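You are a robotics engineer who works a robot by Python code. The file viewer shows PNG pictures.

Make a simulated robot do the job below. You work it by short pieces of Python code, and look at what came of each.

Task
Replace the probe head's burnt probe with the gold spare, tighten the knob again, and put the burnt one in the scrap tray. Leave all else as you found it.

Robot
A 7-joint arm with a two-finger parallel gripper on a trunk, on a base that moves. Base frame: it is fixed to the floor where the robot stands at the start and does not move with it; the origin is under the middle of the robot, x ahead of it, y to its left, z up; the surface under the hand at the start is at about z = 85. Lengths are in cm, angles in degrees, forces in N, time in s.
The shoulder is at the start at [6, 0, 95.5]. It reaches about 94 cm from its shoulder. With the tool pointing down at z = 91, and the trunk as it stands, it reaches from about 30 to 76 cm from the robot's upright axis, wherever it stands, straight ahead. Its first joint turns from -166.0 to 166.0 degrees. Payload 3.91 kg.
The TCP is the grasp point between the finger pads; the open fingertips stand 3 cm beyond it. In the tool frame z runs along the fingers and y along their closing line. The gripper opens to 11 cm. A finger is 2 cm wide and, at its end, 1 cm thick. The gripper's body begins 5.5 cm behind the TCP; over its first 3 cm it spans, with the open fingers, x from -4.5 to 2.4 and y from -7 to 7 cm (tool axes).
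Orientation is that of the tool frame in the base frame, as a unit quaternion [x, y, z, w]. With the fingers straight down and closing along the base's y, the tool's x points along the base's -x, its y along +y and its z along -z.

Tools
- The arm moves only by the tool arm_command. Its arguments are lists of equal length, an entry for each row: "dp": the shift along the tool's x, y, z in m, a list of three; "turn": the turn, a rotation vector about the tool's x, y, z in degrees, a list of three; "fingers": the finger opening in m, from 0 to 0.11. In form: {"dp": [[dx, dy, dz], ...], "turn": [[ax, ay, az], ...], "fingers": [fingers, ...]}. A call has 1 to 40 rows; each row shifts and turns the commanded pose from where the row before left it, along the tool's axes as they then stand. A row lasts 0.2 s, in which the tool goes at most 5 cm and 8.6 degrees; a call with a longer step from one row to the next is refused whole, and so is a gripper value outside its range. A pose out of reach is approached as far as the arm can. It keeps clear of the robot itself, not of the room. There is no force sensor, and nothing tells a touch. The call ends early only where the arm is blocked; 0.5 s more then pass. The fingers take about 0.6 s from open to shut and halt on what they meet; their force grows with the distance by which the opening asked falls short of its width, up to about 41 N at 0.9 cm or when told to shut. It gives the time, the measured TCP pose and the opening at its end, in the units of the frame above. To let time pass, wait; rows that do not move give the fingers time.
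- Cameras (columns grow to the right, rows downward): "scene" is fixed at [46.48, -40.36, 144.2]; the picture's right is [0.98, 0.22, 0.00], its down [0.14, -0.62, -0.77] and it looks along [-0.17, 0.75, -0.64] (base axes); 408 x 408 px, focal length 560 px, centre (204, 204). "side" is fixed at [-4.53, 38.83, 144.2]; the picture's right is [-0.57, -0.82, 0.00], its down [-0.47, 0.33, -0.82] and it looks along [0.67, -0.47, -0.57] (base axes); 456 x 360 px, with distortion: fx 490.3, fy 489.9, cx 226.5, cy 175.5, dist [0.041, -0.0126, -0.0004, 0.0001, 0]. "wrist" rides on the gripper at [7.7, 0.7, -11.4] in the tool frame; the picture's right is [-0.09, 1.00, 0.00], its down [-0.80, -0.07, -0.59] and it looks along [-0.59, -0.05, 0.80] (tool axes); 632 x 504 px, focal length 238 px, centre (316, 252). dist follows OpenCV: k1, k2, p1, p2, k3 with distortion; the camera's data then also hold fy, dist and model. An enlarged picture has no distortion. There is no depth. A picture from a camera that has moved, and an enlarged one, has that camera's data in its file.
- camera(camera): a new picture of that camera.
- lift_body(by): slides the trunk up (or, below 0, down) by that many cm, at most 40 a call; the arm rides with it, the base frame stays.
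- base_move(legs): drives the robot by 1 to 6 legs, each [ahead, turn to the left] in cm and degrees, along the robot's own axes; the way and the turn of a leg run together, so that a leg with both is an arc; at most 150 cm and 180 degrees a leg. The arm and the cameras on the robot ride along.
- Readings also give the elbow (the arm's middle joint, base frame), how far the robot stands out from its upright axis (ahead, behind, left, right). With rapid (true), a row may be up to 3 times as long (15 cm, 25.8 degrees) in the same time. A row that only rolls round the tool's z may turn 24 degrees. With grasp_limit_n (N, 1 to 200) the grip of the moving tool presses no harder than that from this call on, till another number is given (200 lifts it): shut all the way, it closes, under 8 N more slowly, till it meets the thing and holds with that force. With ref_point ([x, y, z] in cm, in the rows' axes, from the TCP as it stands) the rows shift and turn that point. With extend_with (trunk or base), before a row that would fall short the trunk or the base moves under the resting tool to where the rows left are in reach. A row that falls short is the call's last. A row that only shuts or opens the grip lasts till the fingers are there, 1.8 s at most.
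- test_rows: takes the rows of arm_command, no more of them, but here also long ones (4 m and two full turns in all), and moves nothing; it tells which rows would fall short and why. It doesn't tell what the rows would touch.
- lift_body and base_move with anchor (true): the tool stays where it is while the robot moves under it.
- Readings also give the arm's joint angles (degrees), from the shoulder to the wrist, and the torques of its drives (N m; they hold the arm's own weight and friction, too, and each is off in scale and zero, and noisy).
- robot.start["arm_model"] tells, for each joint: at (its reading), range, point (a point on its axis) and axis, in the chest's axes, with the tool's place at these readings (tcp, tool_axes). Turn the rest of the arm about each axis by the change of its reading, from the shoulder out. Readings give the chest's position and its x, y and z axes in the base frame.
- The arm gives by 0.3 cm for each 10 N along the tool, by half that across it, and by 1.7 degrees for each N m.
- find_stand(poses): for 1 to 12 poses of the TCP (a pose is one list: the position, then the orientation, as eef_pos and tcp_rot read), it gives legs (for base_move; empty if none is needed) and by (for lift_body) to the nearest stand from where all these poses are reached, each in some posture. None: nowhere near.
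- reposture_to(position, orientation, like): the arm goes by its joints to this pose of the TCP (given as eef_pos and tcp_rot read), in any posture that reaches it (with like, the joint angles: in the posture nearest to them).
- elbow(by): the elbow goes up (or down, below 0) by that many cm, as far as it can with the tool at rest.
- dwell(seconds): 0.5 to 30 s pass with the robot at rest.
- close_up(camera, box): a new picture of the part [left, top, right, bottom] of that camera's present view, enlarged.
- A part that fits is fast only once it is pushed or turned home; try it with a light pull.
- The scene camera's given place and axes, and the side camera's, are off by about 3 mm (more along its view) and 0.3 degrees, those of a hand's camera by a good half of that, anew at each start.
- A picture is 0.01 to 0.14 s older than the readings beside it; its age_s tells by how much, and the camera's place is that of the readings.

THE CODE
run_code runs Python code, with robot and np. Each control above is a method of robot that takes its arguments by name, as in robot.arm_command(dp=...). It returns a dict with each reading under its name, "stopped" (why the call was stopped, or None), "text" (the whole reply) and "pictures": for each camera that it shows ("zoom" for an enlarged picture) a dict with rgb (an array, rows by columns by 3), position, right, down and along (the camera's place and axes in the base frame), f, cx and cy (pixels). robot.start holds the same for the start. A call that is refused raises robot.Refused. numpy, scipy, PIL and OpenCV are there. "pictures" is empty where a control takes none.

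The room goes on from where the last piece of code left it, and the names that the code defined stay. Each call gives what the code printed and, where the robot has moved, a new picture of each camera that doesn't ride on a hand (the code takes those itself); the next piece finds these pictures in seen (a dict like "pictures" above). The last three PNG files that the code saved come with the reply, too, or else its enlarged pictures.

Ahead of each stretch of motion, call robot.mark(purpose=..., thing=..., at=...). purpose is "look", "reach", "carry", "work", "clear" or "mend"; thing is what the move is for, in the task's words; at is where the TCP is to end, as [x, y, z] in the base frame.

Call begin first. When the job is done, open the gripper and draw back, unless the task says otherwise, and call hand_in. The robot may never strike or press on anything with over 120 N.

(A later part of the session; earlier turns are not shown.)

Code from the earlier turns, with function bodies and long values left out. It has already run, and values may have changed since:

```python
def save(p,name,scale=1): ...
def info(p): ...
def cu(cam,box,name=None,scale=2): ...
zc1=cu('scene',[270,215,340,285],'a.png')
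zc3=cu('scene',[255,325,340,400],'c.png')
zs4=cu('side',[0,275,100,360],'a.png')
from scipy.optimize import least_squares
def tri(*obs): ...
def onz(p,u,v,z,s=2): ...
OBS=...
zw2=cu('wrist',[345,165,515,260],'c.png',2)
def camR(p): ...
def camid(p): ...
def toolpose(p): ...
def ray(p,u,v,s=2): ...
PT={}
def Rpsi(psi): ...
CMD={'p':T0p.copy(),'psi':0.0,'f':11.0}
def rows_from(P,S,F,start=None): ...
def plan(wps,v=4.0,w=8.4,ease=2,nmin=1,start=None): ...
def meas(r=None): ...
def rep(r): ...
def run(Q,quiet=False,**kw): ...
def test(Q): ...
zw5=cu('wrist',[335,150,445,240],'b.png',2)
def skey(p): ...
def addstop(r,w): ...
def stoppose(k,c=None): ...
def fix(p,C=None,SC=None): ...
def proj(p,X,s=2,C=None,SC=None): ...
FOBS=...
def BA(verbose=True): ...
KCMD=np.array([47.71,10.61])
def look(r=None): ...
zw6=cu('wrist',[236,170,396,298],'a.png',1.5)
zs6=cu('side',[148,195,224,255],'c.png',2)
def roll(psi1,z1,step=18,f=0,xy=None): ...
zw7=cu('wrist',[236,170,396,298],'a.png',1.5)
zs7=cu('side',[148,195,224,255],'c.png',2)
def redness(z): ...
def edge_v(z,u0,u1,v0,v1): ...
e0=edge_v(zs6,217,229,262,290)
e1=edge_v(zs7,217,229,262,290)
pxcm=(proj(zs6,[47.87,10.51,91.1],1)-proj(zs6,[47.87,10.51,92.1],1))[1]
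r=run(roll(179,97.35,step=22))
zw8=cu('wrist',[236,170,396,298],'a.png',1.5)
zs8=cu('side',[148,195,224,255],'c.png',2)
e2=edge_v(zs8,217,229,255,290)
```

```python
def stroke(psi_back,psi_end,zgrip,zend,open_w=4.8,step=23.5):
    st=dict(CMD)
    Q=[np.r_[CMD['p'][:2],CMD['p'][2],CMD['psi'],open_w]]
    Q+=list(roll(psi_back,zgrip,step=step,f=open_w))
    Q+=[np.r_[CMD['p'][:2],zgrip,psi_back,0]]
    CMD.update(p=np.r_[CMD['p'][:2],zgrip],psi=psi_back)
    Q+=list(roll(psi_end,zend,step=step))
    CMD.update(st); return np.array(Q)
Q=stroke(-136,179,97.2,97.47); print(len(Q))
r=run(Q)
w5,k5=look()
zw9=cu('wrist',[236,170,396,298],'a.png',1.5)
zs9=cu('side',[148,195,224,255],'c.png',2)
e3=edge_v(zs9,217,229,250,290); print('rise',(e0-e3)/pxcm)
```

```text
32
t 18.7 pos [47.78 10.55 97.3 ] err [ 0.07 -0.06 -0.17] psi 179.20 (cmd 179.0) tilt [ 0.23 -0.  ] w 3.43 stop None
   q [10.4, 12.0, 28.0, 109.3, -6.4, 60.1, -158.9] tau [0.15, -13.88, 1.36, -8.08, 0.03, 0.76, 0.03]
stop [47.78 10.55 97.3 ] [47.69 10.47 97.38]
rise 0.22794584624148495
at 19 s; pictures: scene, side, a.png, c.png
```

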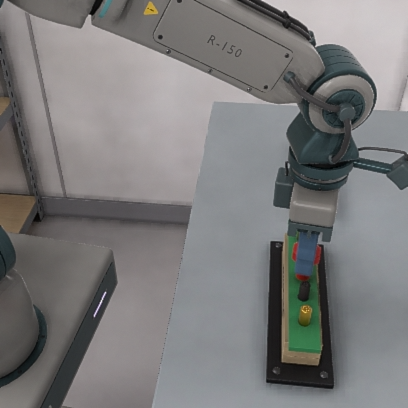

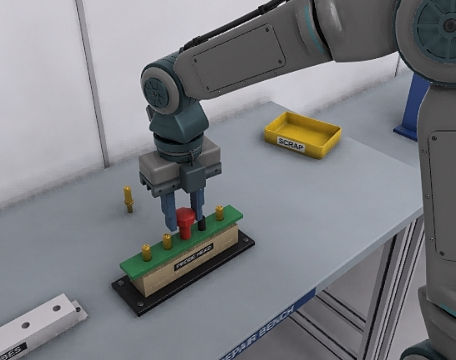

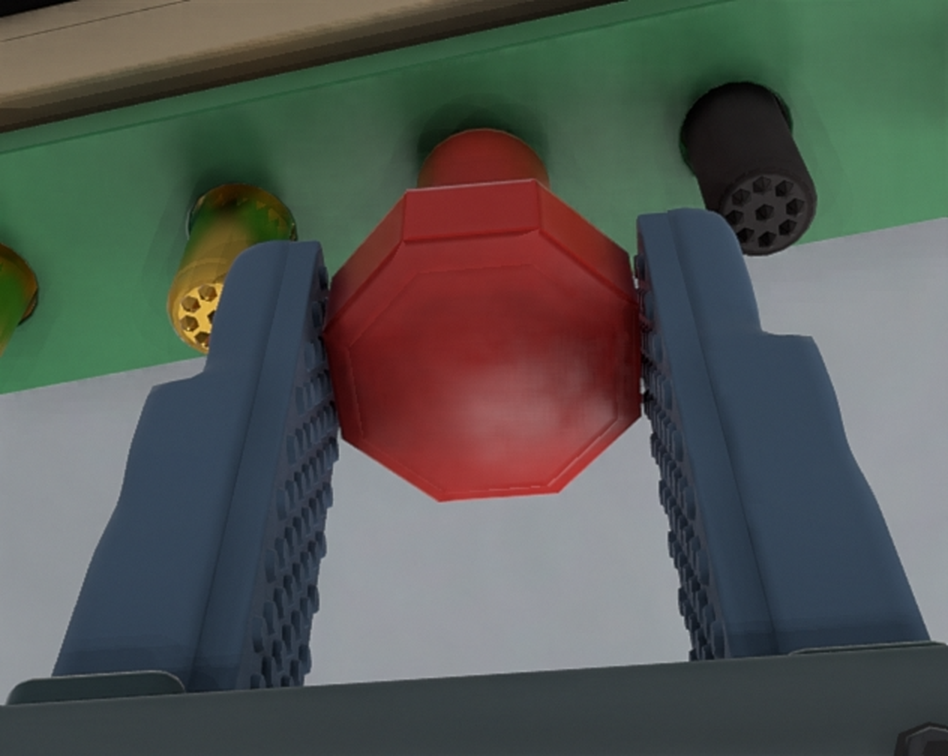

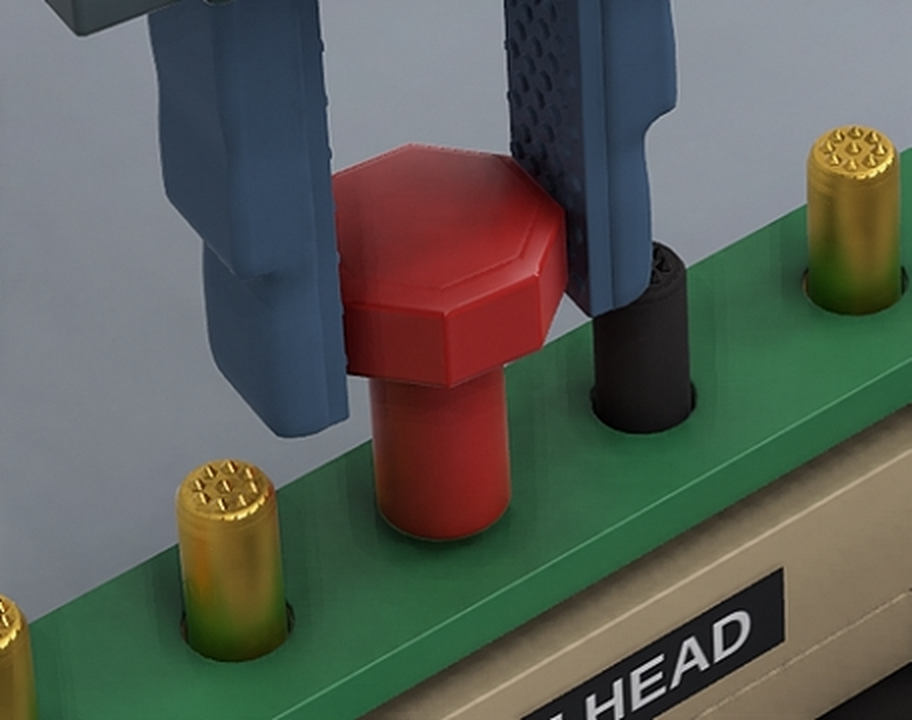

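```python
Q=stroke(-136,179,97.3,97.68)
r=run(Q)
w6,k6=look()
zw10=cu('wrist',[236,170,396,298],'a.png',1.5)
zs10=cu('side',[148,195,224,255],'c.png',2)
e4=edge_v(zs10,217,229,240,290); print('rise',(e0-e4)/pxcm,'thread',960/360*.125)
```

```text
t 26.3 pos [47.86 10.62 97.47] err [ 0.15  0.01 -0.21] psi 179.20 (cmd 179.0) tilt [-0.   -0.23] w 3.44 stop None
   q [9.2, 11.9, 26.8, 109.1, -6.4, 60.5, -158.9] tau [-1.18, -14.89, 1.83, -11.34, 0.06, 0.08, 0.09]
stop [47.86 10.62 97.47] [47.66 10.45 97.45]
rise 0.3362426086095157 thread 0.3333333333333333
at 26 s; pictures: scene, side, a.png, c.png
```

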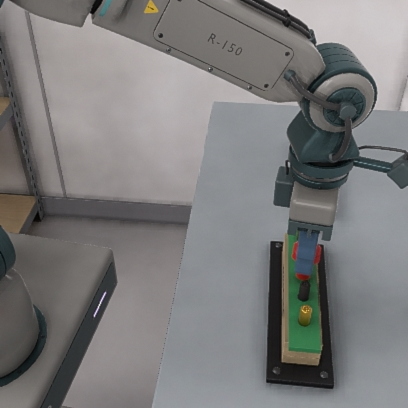

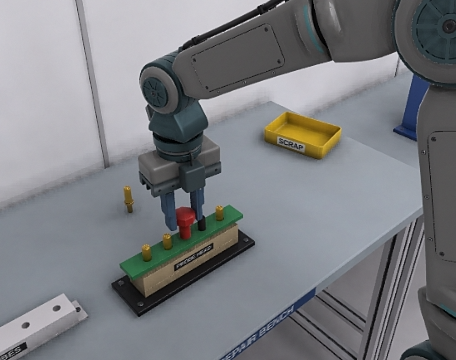

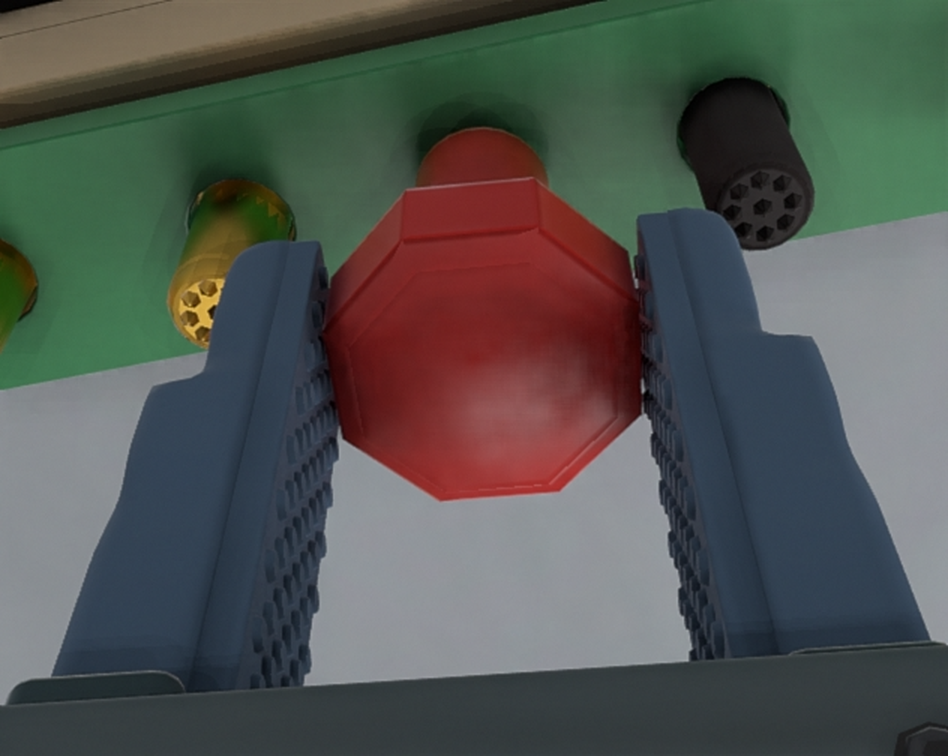

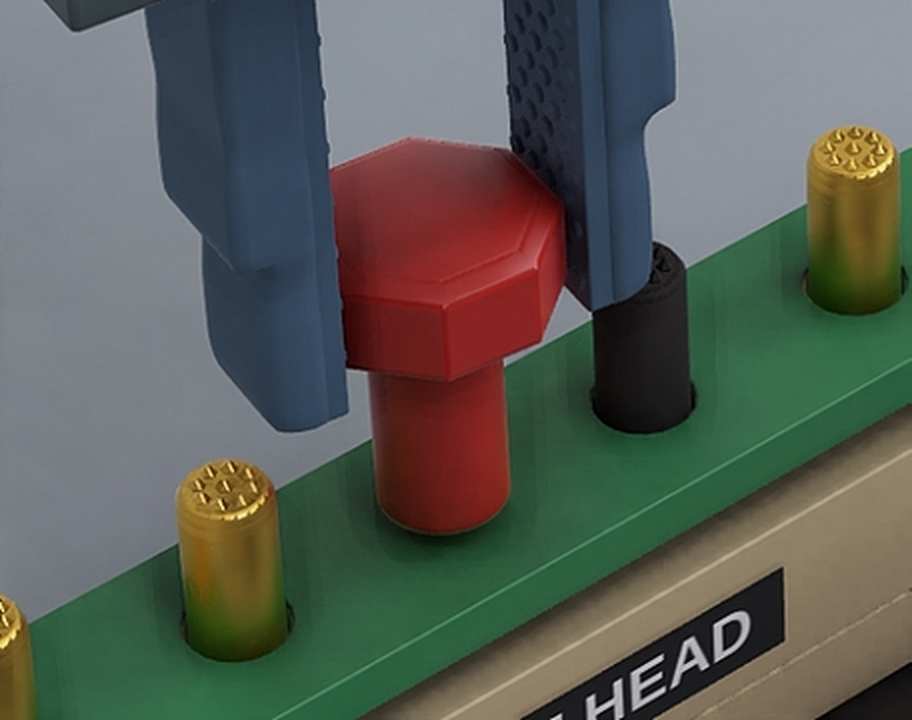

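```python
Q=stroke(-136,6,97.41,97.74)
r=run(Q)
zs11=cu('side',[148,195,224,255],'c.png',2)
e5=edge_v(zs11,217,229,240,290); print('rise',(e0-e5)/pxcm,'thread',1102/360*.125)
```

```text
t 32.6 pos [47.94 10.6  97.46] err [ 0.23 -0.01 -0.28] psi 5.96 (cmd 6.0) tilt [0.11 0.12] w 3.44 stop None
   q [-8.6, 10.8, 6.2, 109.1, -1.2, 60.0, 9.2] tau [0.24, -15.85, 0.18, -10.64, -0.12, 0.26, 0.03]
rise 0.37929165415815425 thread 0.38263888888888886
at 33 s; pictures: scene, side, c.png
```

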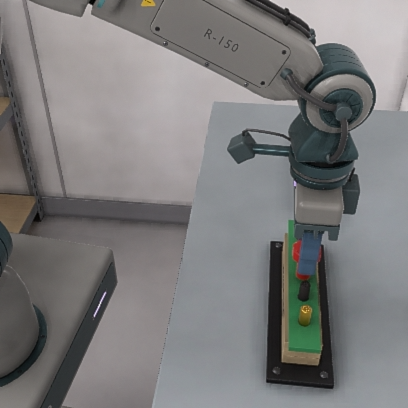

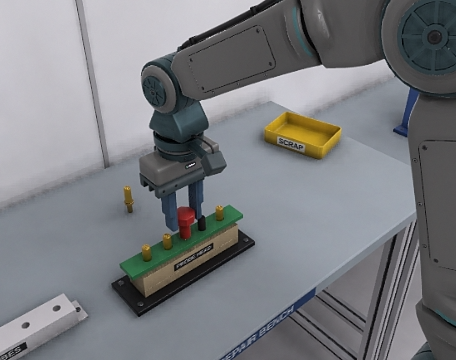

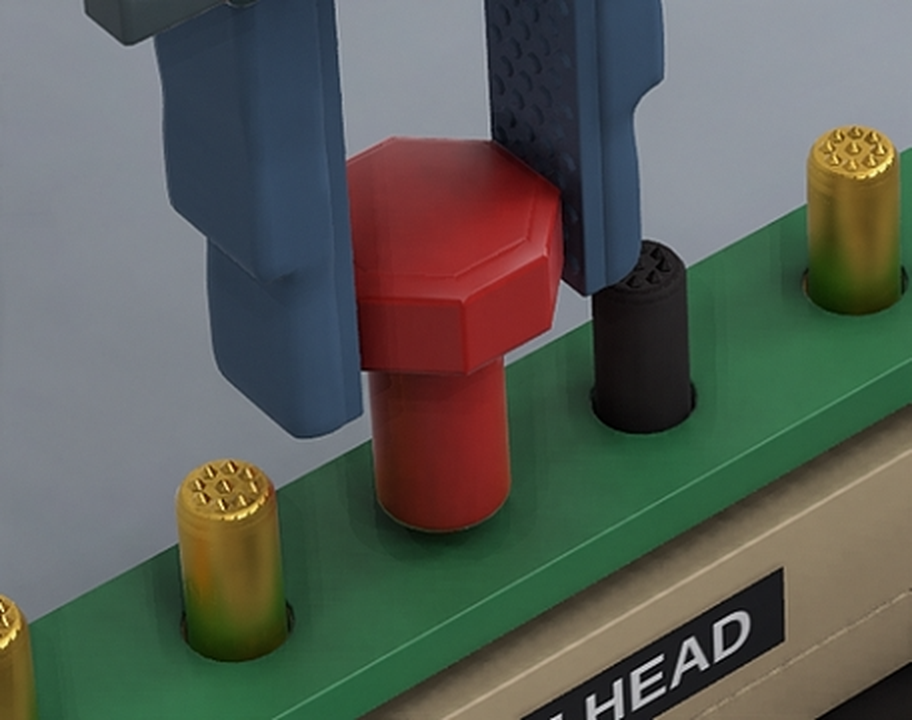

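```python
r=run(roll(179,97.80,step=23.5))
zs12=cu('side',[148,195,224,255],'c.png',2)
e6=edge_v(zs12,217,229,240,290); print('rise',(e0-e6)/pxcm,'thread',1275/360*.125)
```

```text
t 34.7 pos [47.87 10.64 97.52] err [ 0.16  0.03 -0.28] psi 179.20 (cmd 179.0) tilt [-0.23 -0.23] w 3.44 stop None
   q [8.7, 12.0, 26.2, 108.8, -6.2, 60.8, -159.2] tau [-0.79, -17.3, 2.01, -12.43, 0.16, -0.4, 0.0]
rise 0.46378115009324844 thread 0.4427083333333333
at 35 s; pictures: scene, side, c.png
```

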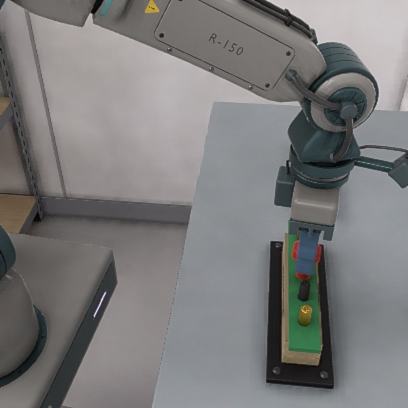

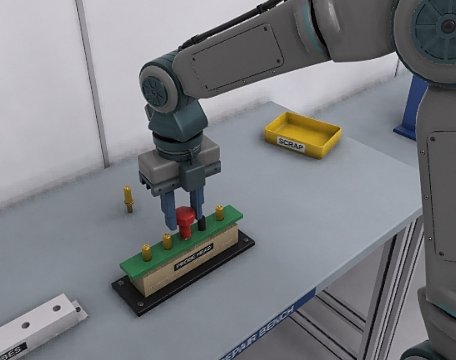

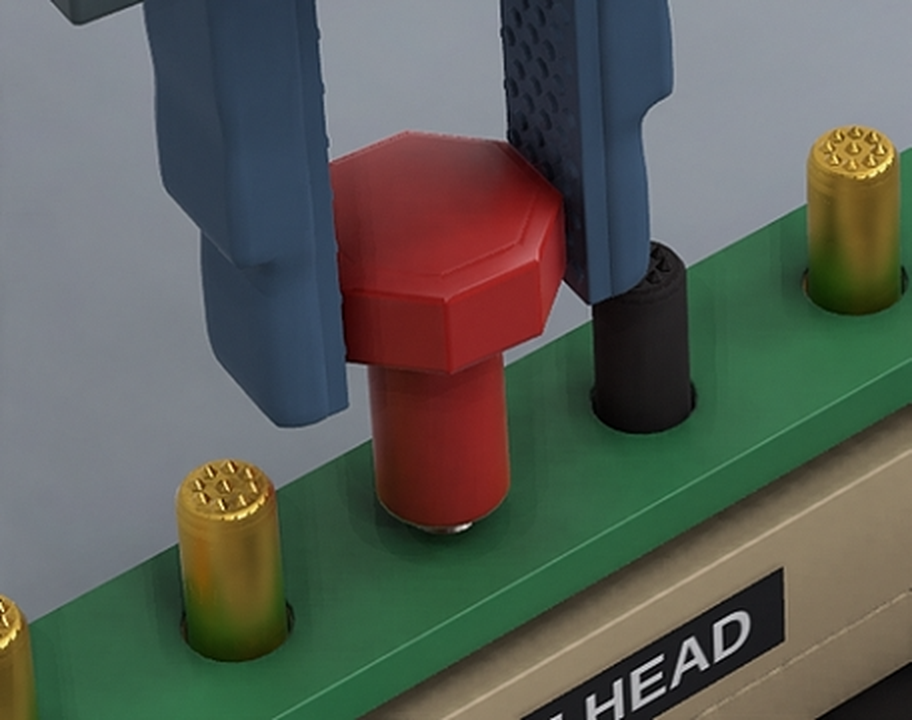

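```python
Q=stroke(-136,179,97.52,97.88)
r=run(Q)
zs13=cu('side',[148,195,224,255],'c.png',2)
e7=edge_v(zs13,217,229,240,290); print('rise',(e0-e7)/pxcm,'thread',1590/360*.125)
```

```text
t 42.4 pos [47.71 10.63 97.99] err [0.   0.02 0.11] psi 179.20 (cmd 179.0) tilt [-0.23 -0.11] w 3.44 stop None
   q [8.6, 11.7, 26.0, 108.4, -5.8, 61.4, -159.5] tau [0.44, -12.77, 0.53, -7.72, -0.07, 0.11, 0.08]
rise 0.8910606232090357 thread 0.5520833333333334
at 42 s; pictures: scene, side, c.png
```

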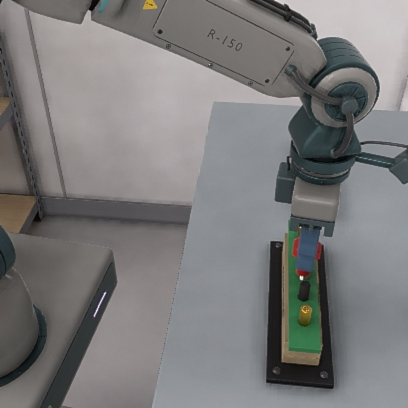

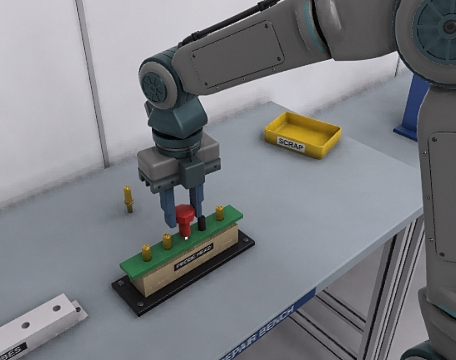

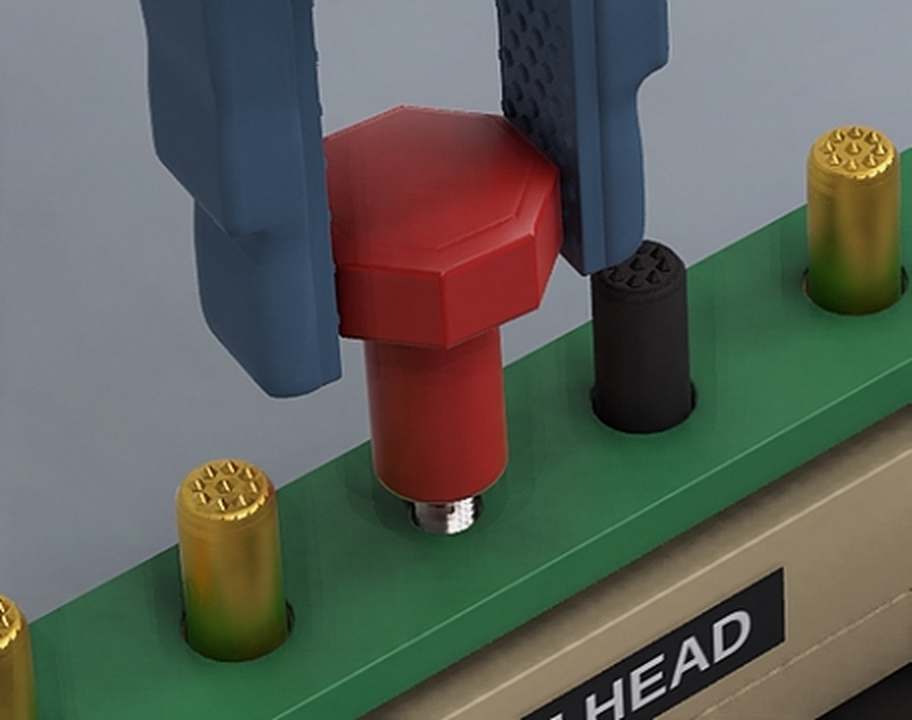

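```python
w7,k7=look(); zw11=cu('wrist',[236,170,396,298])
KFREE=dict(CMD)
robot.mark(purpose='carry',thing='knob',at=[47.87,10.51,102.4])
r=run(plan([(np.r_[KCMD,102.4],179,0)],v=1.6,ease=1))
w8,k8=look()
zs14=cu('side',[145,180,229,250],'a.png',2)
zc8=cu('scene',[272,215,352,300],'b.png',2)
zw12=cu('wrist',[236,140,396,268],'c.png',2)
```

```text
stop [47.71 10.63 97.99] [47.89 10.48 98.03]
t 43.6 pos [ 47.9   10.5  102.66] err [ 0.19 -0.11  0.26] psi 179.08 (cmd 179.0) tilt [-0.23 -0.11] w 3.44 stop None
   q [9.1, 9.3, 26.1, 103.3, -4.4, 68.6, -160.7] tau [-0.28, -11.31, 0.53, -8.4, -0.2, 0.26, 0.12]
stop [ 47.9   10.5  102.66] [ 47.69  10.46 102.48]
at 44 s; pictures: scene, side, a.png, b.png, c.png
```

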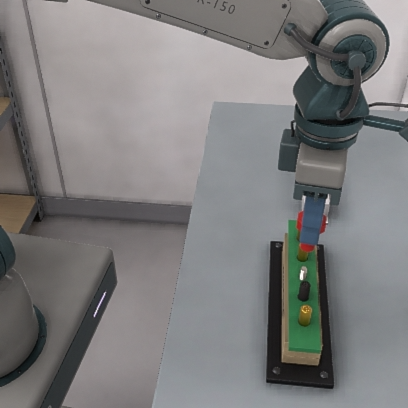

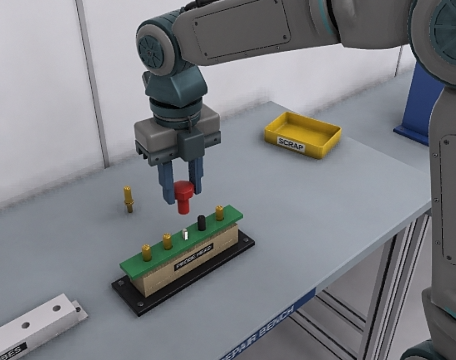

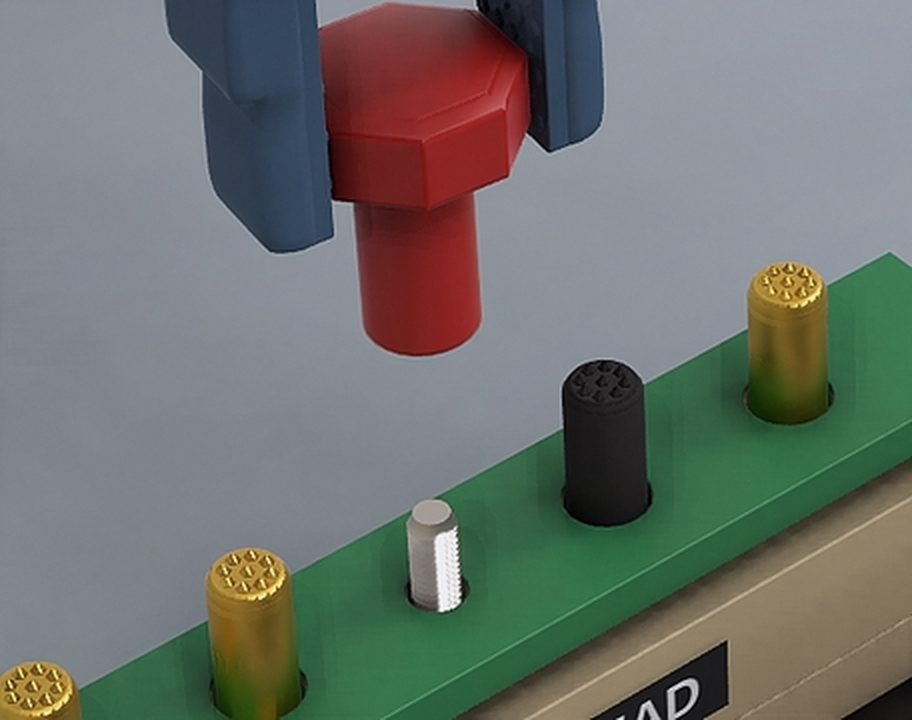

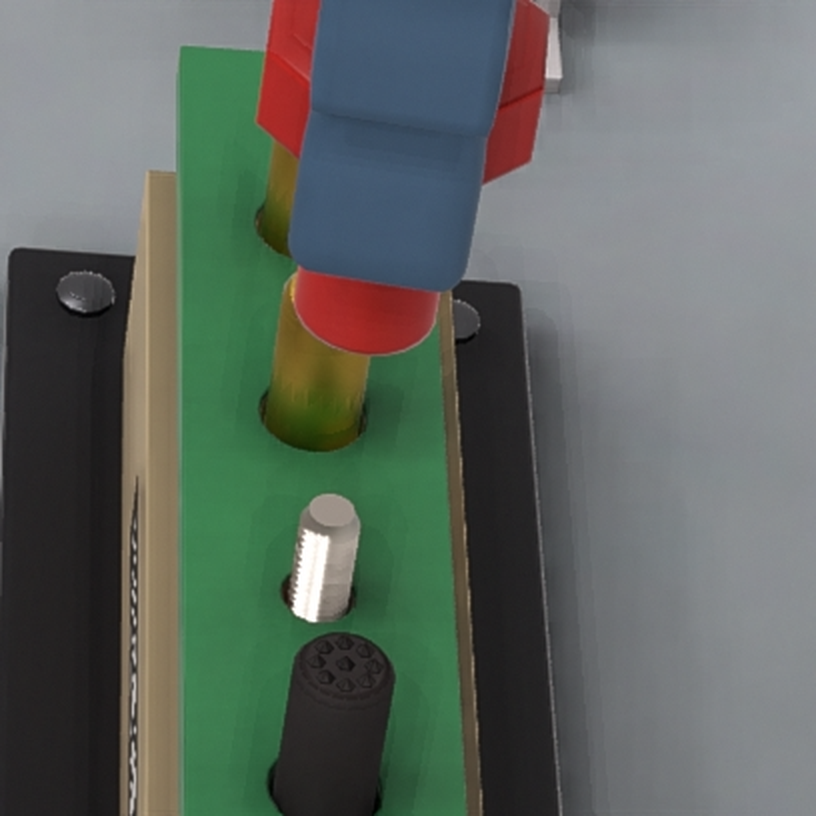

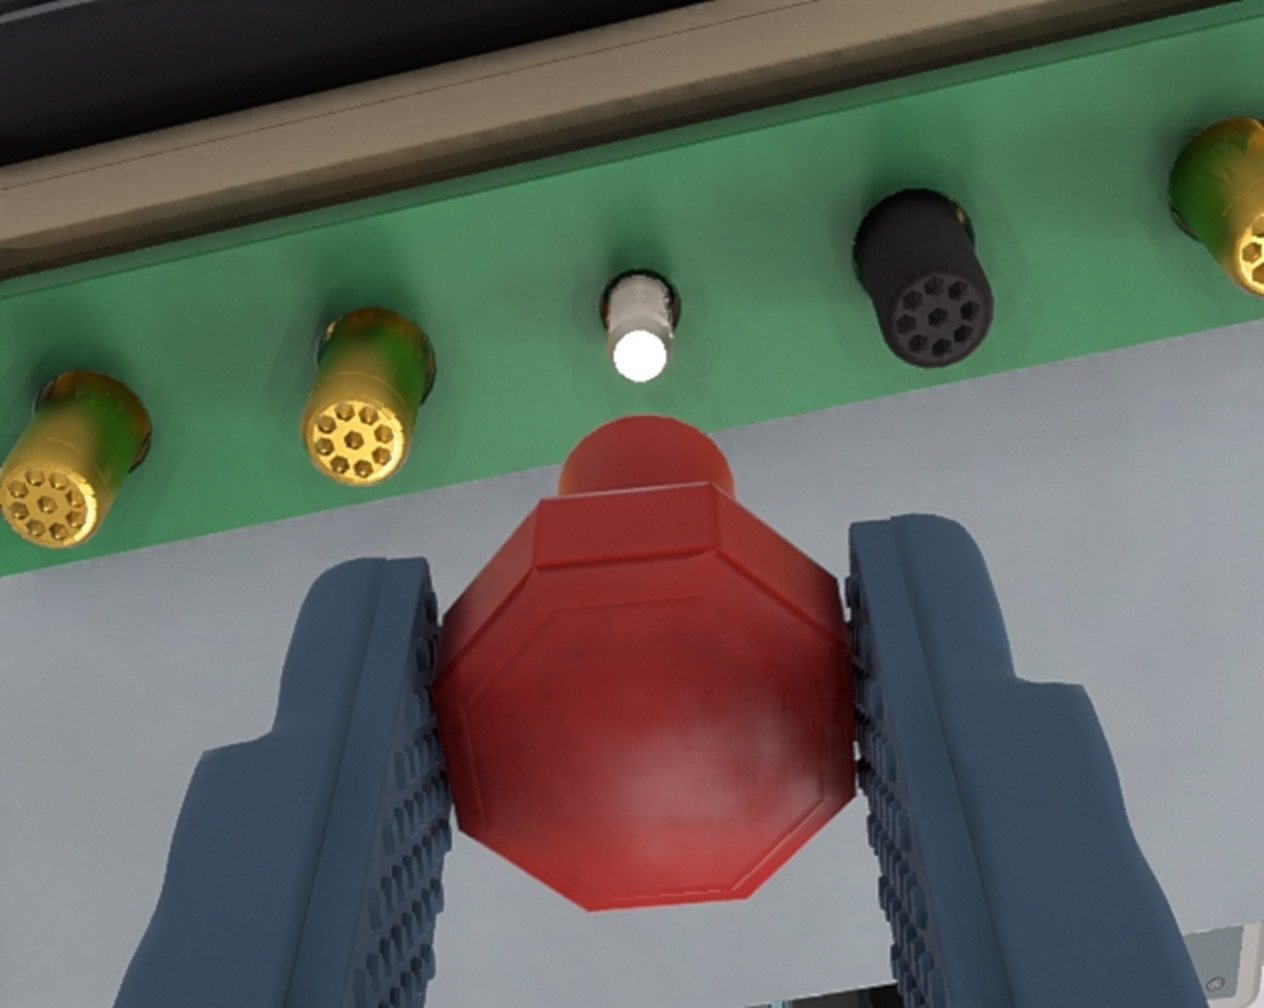

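```python
OBS['P1'].append((zw12,47,504)); OBS['P2']+=[(zw12,354,440),(zw6,206,204,1.5),(zw7,752,159,1.5)]; OBS['P3']+=[(zw12,937,317),(zw8,767,225,1.5)]; OBS['P4'].append((zw7,9,499,1.5))
OBS['S']=[(zw12,639,355),(zs14,432,513),(zc8,332,510)]
FOBS+=[(zw12,1,-1,428,558,2,k8),(zw12,1,1,851,522,2,k8),(zs14,1,-1,333,236,2,k8)][:2]
BA(False); print(PT['S'],[PT[n] for n in ('P1','P2','P3','P4')])
def toolray(p,u,v,s=2):
    c,d=ray(p,u,v,s); tp,tR=stoppose(skey(p)); return tR.T@(c-tp),tR.T@d
def knob_in_hand(z,pts,s=2):
    def f(x):
        r=[]
        for u,v in pts:
            c,d=toolray(z,u,v,s); P=c+d*(x[2]-c[2])/d[2]; a=np.arctan2(P[1]-x[1],P[0]-x[0]); a0=np.radians(x[3])+np.round((a-np.radians(x[3]))/(np.pi/4))*np.pi/4
            r+=list(P[:2]-x[:2]-1.79*np.array([np.cos(a0),np.sin(a0)]))
        return r
    s_=least_squares(f,[0,0,1.3,22.5]); return s_.x,np.abs(s_.fun).max()
print('knob in hand',knob_in_hand(zw12,[(534,570),(718,550),(856,795),(748,897),(588,911),(459,829)]))
print('first grip',knob_in_hand(zw6,[(404,252),(542,238),(641,425),(558,500),(440,510),(342,446)],1.5))
sc=seen['scene']; print('edge',onz(sc,219,101,85,1),onz(sc,190,235,85,1),onz(sc,152,407,85,1))
print('rack foot',tri((zs4,778,360),(zw2,84,474)), onz(zc1,676,111,85.0),onz(zc1,676,96,85.28))
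print('base foot',onz(zc3,112,603,85.0),onz(zc3,748,662,85.0), onz(zw5,1111,203,85.85), onz(zc3,760,622,85.85))
```

```text
{'scene': array([ 0.17, -0.06, -0.24,  0.07, -0.33,  0.25]), 'side': array([ 0.  , -0.13,  0.12,  0.01,  0.07,  0.03]), 'wrist': array([-0.11, -0.23, -0.18,  0.04,  0.11,  0.  ])} [0.99 0.07 3.  ] cost 23.08445010861699
stop [ 34.82  21.99 113.44] read [ 34.79  22.01 113.44] cam [ 34.84  21.97 113.52] c [ 0.01 -0.   -0.04  0.04 -0.04 -0.06]
stop [ 47.95  10.47 100.39] read [ 47.96  10.44 100.38] cam [ 48.05  10.48 100.38] c [-0.06  0.    0.01 -0.03 -0.02  0.06]
stop [47.89 10.54 97.07] read [47.9  10.62 97.07] cam [47.85 10.49 97.1 ] c [ 0.02 -0.02 -0.01 -0.01 -0.   -0.  ]
stop [47.79 10.51 97.08] read [47.76 10.48 97.16] cam [47.87 10.58 96.99] c [-0.02 -0.02  0.01  0.    0.01 -0.04]
stop [47.86 10.51 97.13] read [47.94 10.58 97.1 ] cam [47.84 10.38 97.13] c [-0.03  0.03  0.01  0.    0.01 -0.01]
stop [47.73 10.51 97.34] read [47.78 10.55 97.3 ] cam [47.69 10.47 97.38] c [-0.  0.  0.  0. -0. -0.]
stop [47.76 10.53 97.46] read [47.86 10.62 97.47] cam [47.66 10.45 97.45] c [-0.  0.  0. -0. -0. -0.]
stop [47.8  10.55 98.01] read [47.71 10.63 97.99] cam [47.89 10.48 98.03] c [ 0.  0. -0.  0.  0.  0.]
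stop [ 47.88  10.49 102.58] read [ 47.9   10.5  102.66] cam [ 47.69  10.46 102.48] c [ 0.09  0.01  0.01  0.03 -0.04  0.02]
  big ('f-11', 'wrist', array([ 0.02, -0.08]))
[47.84 10.52 92.69] [array([47.06, 17.69, 93.45]), array([47.47, 13.9 , 93.44]), array([48.22,  7.13, 93.45]), array([48.63,  3.34, 93.45])]
knob in hand (array([-0.05, -0.  ,  1.42, 21.3 ]), np.float64(0.018819843926080937))
first grip (array([-0.04,  0.  ,  1.35, 22.31]), np.float64(0.01957029398191934))
edge [26.16 63.52 85.  ] [30.1  21.47 85.  ] [32.76 -7.84 85.  ]
rack foot (array([46.69, 28.16, 85.28]), array([0.05, 0.05])) [50.91 28.48 85.  ] [50.88 28.46 85.28]
base foot [45.26 -1.84 85.  ] [53.04 -0.98 85.  ] [53.02 -0.89 85.85] [53.07 -0.95 85.85]
at 44 s; pictures: none, as the robot has not moved
```

```python
HC=np.array([47.85,10.51]); HA=6.23
ex=np.array([np.cos(np.radians(HA)),np.sin(np.radians(HA))]); ey=np.array([-ex[1],ex[0]])
KP=HC-9*ex
robot.mark(purpose='carry',thing='knob',at=[KP[0],KP[1],91.1])
Q=plan([(np.r_[HC-5.5*ex,100.8],160,0),(np.r_[KP,94.5],136,0),(np.r_[KP,92.2],134,0)],v=3,ease=1)
Q=np.vstack([Q,[np.r_[KP,91.45,134,0]],[np.r_[KP,90.95,134,0]]]); print(Q)
r=run(Q)
w9,k9=look()
uv=proj(seen['side'],np.r_[KP,87.5],1); zs15=cu('side',[uv[0]-38,uv[1]-30,uv[0]+38,uv[1]+30],'a.png',2)
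uv=proj(seen['scene'],np.r_[KP,87.5],1); zc9=cu('scene',[uv[0]-35,uv[1]-35,uv[0]+35,uv[1]+35],'b.png',2)
zw13=cu('wrist',[236,140,396,268+20],'c.png',1.5)
```

```text
[[ 46.5   10.45 102.3  175.37   0.  ]
 [ 44.31  10.15 101.75 168.12   0.  ]
 [ 42.55   9.93 100.91 160.86   0.  ]
 [ 41.23   9.78  99.79 153.61   0.  ]
 [ 40.07   9.66  98.23 146.35   0.  ]
 [ 39.13   9.56  96.07 139.18   0.  ]
 [ 38.9    9.53  93.5  134.87   0.  ]
 [ 38.9    9.53  92.2  134.     0.  ]
 [ 38.9    9.53  91.45 134.     0.  ]
 [ 38.9    9.53  90.95 134.     0.  ]]
t 46.1 pos [39.08  9.53 90.96] err [ 0.18 -0.    0.01] psi 134.20 (cmd 134.0) tilt [ 0. -0.] w 3.44 stop None
   q [7.6, 4.6, 24.7, 129.8, -2.7, 46.0, -115.2] tau [0.06, -9.2, -0.08, -6.59, -0.14, 0.19, 0.03]
stop [39.08  9.53 90.96] [38.87  9.5  91.  ]
at 46 s; pictures: scene, side, a.png, b.png, c.png
```

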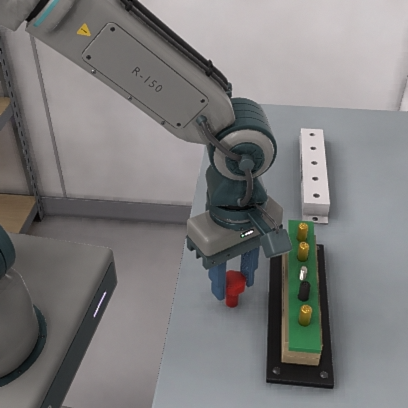

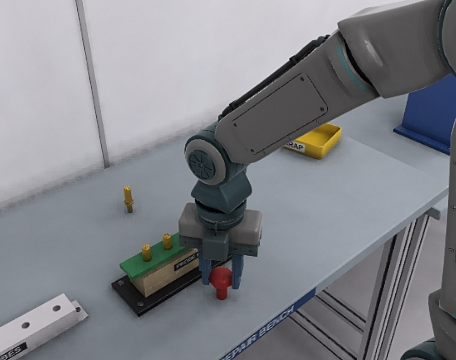

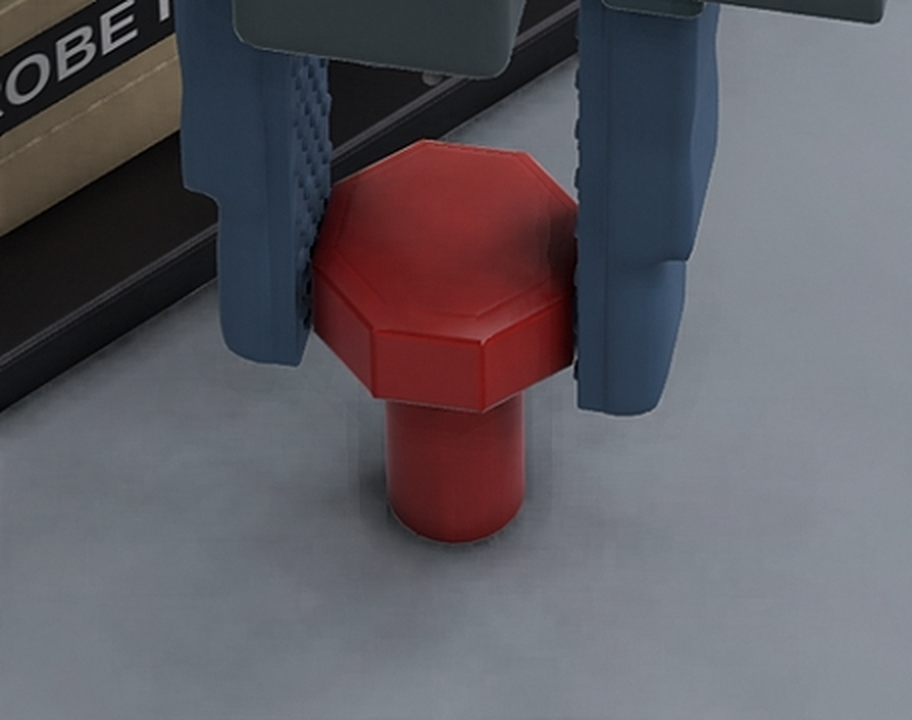

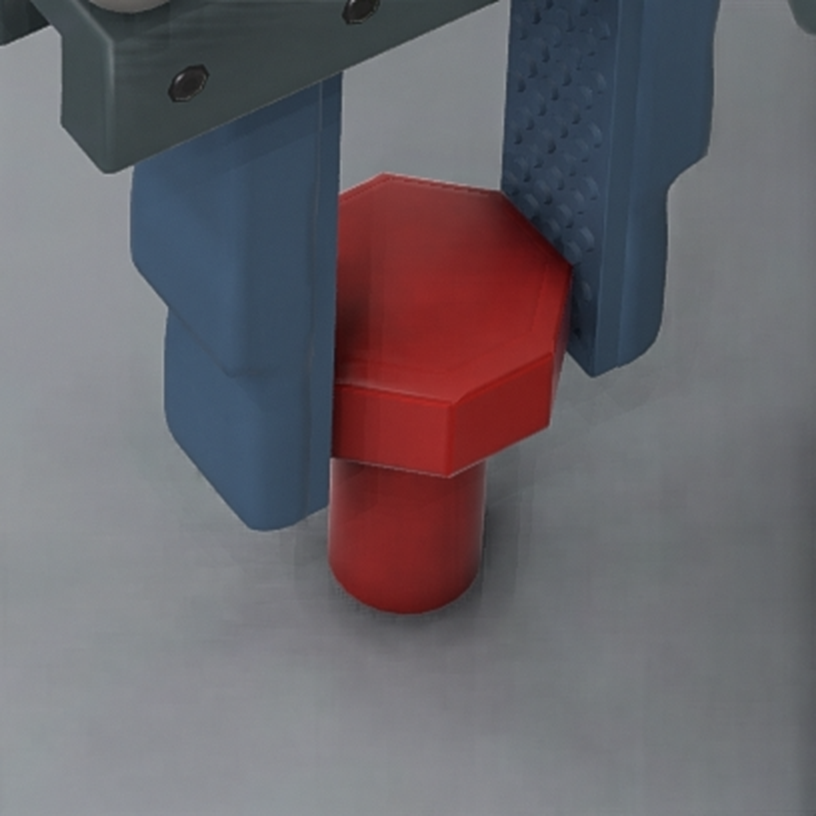

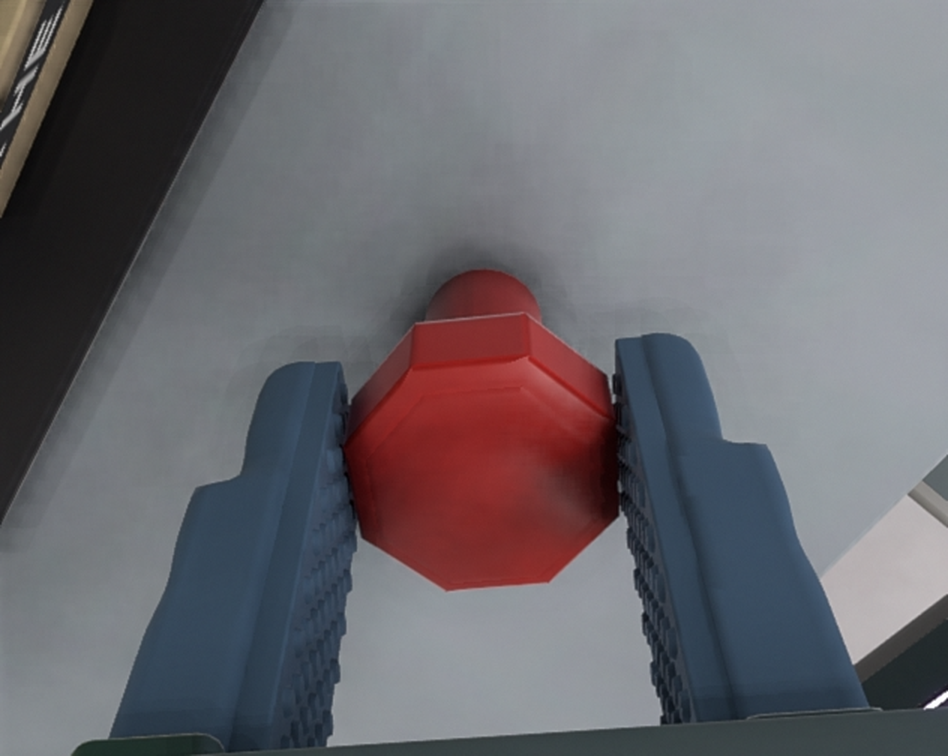

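```python
robot.mark(purpose='clear',thing='knob',at=[KP[0],KP[1],94.5])
r=run([np.r_[KP,90.95,134,5.2]],quiet=True)
zs16=cu('side',[uv[0]*0+proj(seen['side'],np.r_[KP,87.5],1)[0]-38,proj(seen['side'],np.r_[KP,87.5],1)[1]-30,proj(seen['side'],np.r_[KP,87.5],1)[0]+38,proj(seen['side'],np.r_[KP,87.5],1)[1]+30])
print('knob bottom edge before/after',edge_v(zs15,222,234,255,285),edge_v(zs16,222,234,255,285))
OFF=np.array([0.1,-0.05])
PSI=96.23
Q=plan([(np.r_[KP,94.2],133,5.2),(np.r_[KP+2.5*ex,97.6],118,5.2),(np.r_[HC-OFF,97.6],PSI,5.2)],v=3,ease=1); print(Q)
robot.mark(purpose='reach',thing='green plate of the probe head',at=[HC[0],HC[1],93.35])
r=run(Q)
w10,k10=look(); save(w10,'a.png',1.5)
zw14=cu('wrist',[236,130,396,258],'b.png',2)
zw15=cu('wrist',[246,10,386,122],'c.png',2)
```

```text
knob bottom edge before/after 270.6910095603645 273.3991311867075
[[ 38.9    9.53  92.35 133.82   5.2 ]
 [ 39.08   9.55  95.14 131.46   5.2 ]
 [ 40.32   9.69  97.07 123.7    5.2 ]
 [ 41.86   9.86  97.6  115.84   5.2 ]
 [ 43.88  10.09  97.6  107.98   5.2 ]
 [ 46.37  10.39  97.6  100.12   5.2 ]
 [ 47.75  10.56  97.6   96.23   5.2 ]]
t 48.5 pos [47.87 10.53 97.77] err [ 0.12 -0.03  0.17] psi 96.32 (cmd 96.2) tilt [-0.15 -0.17] w 5.23 stop None
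   q [5.2, 11.6, 22.0, 108.5, -5.1, 61.0, -77.6] tau [0.59, -12.56, 0.34, -7.56, -0.11, 0.12, 0.04]
stop [47.87 10.53 97.77] [47.74 10.46 97.89]
at 48 s; pictures: scene, side, a.png, b.png, c.png
```

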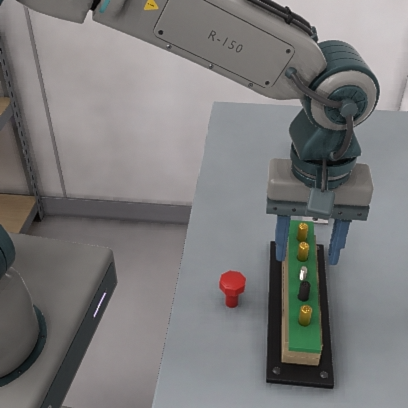

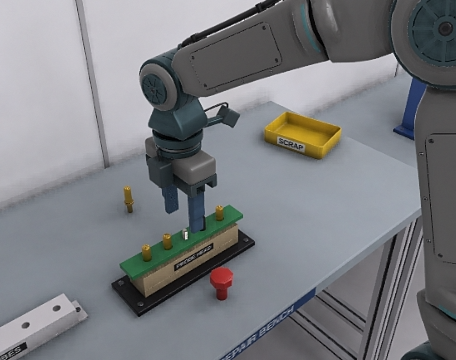

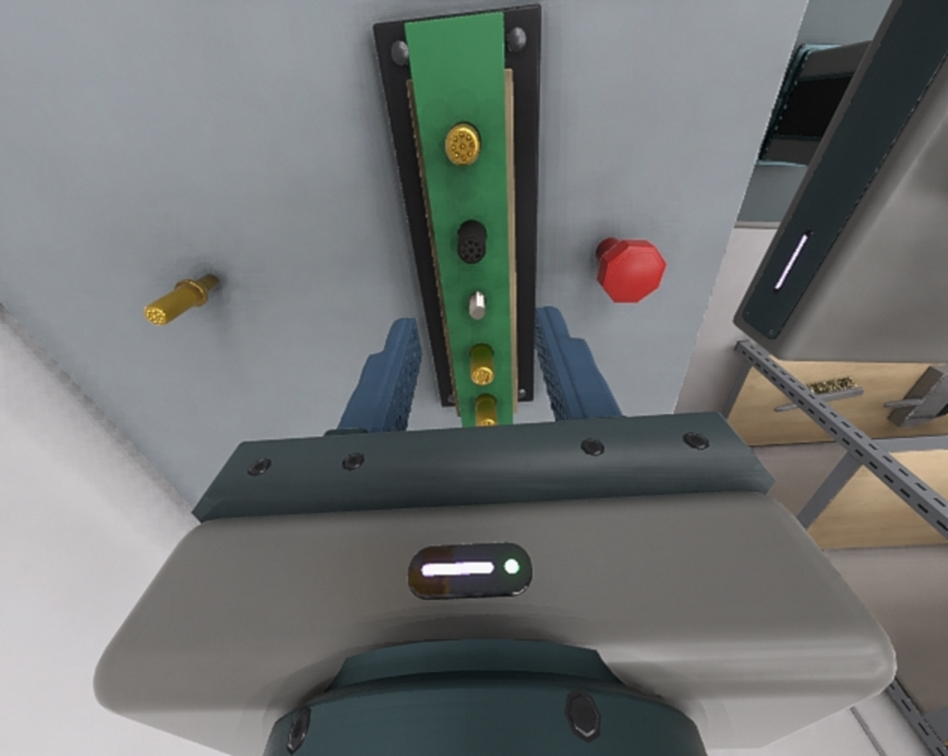

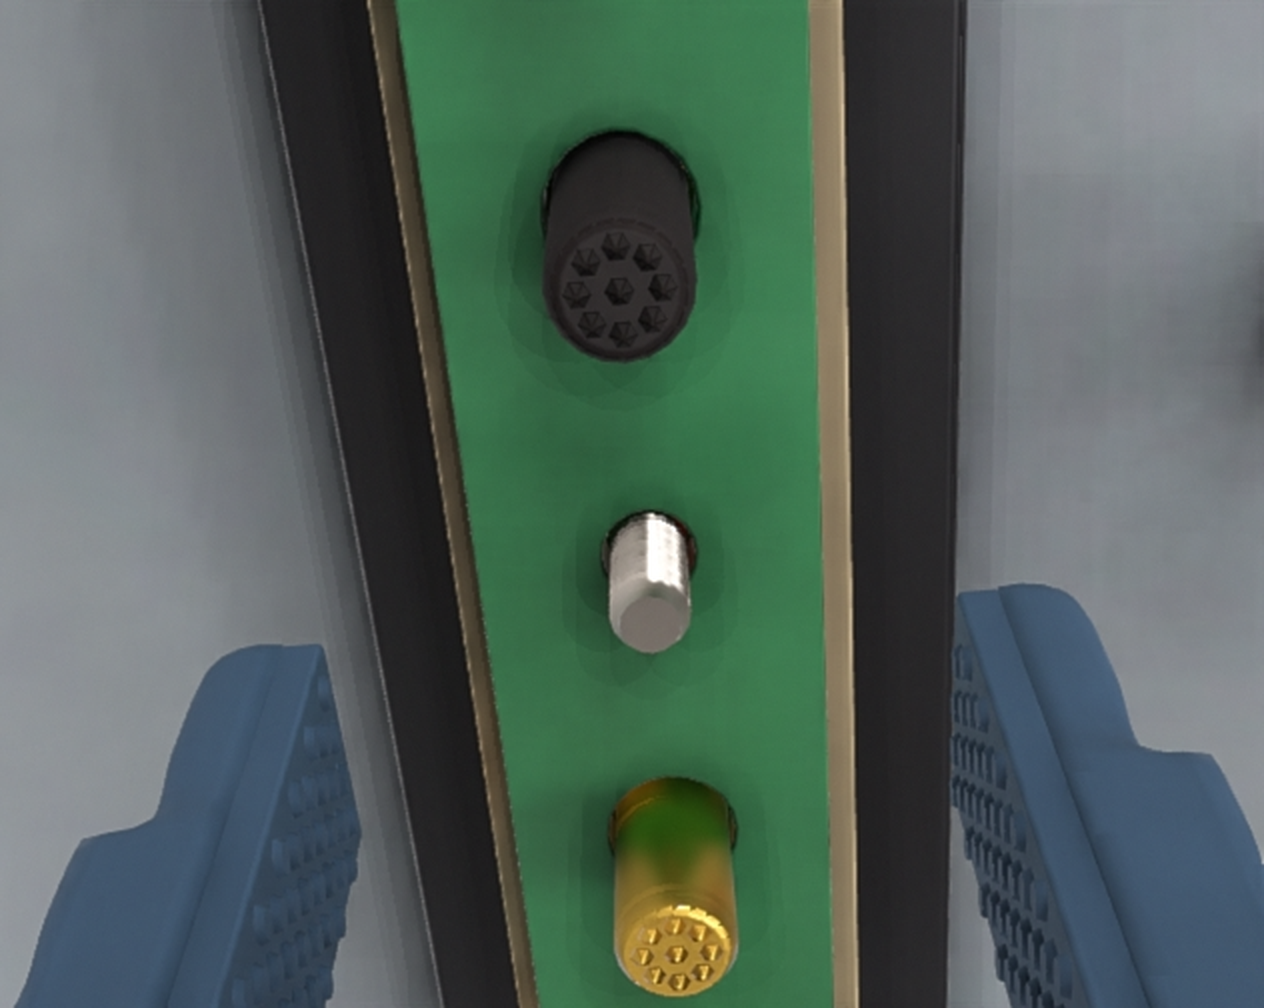

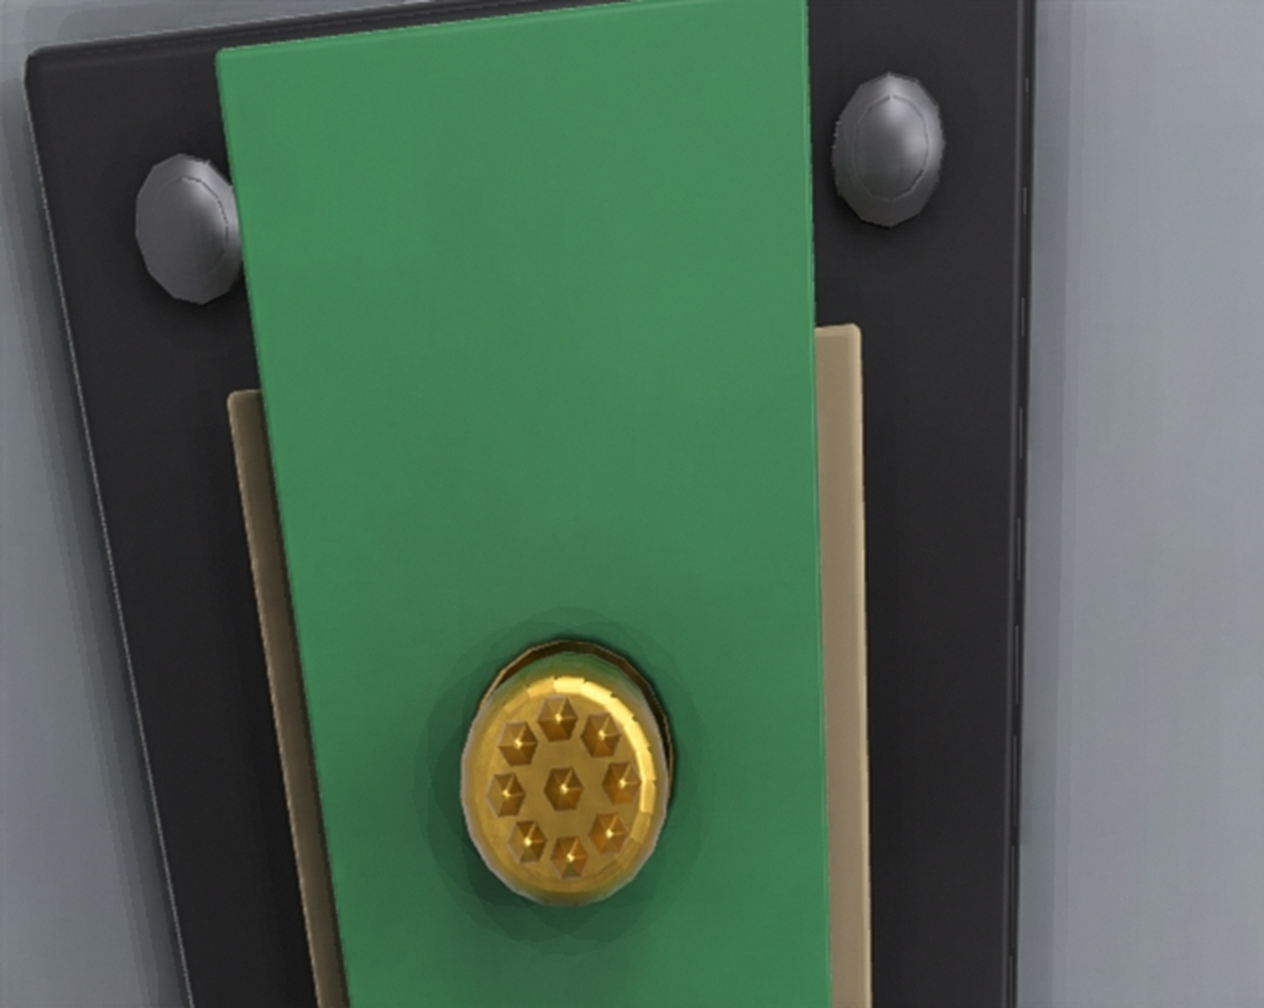

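```python
zw16=cu('wrist',[75,160,181,244],'a.png',1.5)
zw17=cu('wrist',[368,138,474,222],'b.png',1.5)
uv=proj(seen['scene'],np.r_[KP,87.5],1); zc10=cu('scene',[uv[0]-35,uv[1]-35,uv[0]+35,uv[1]+35],'c.png',2)
```

```text
at 48 s; pictures: a.png, b.png, c.png
```

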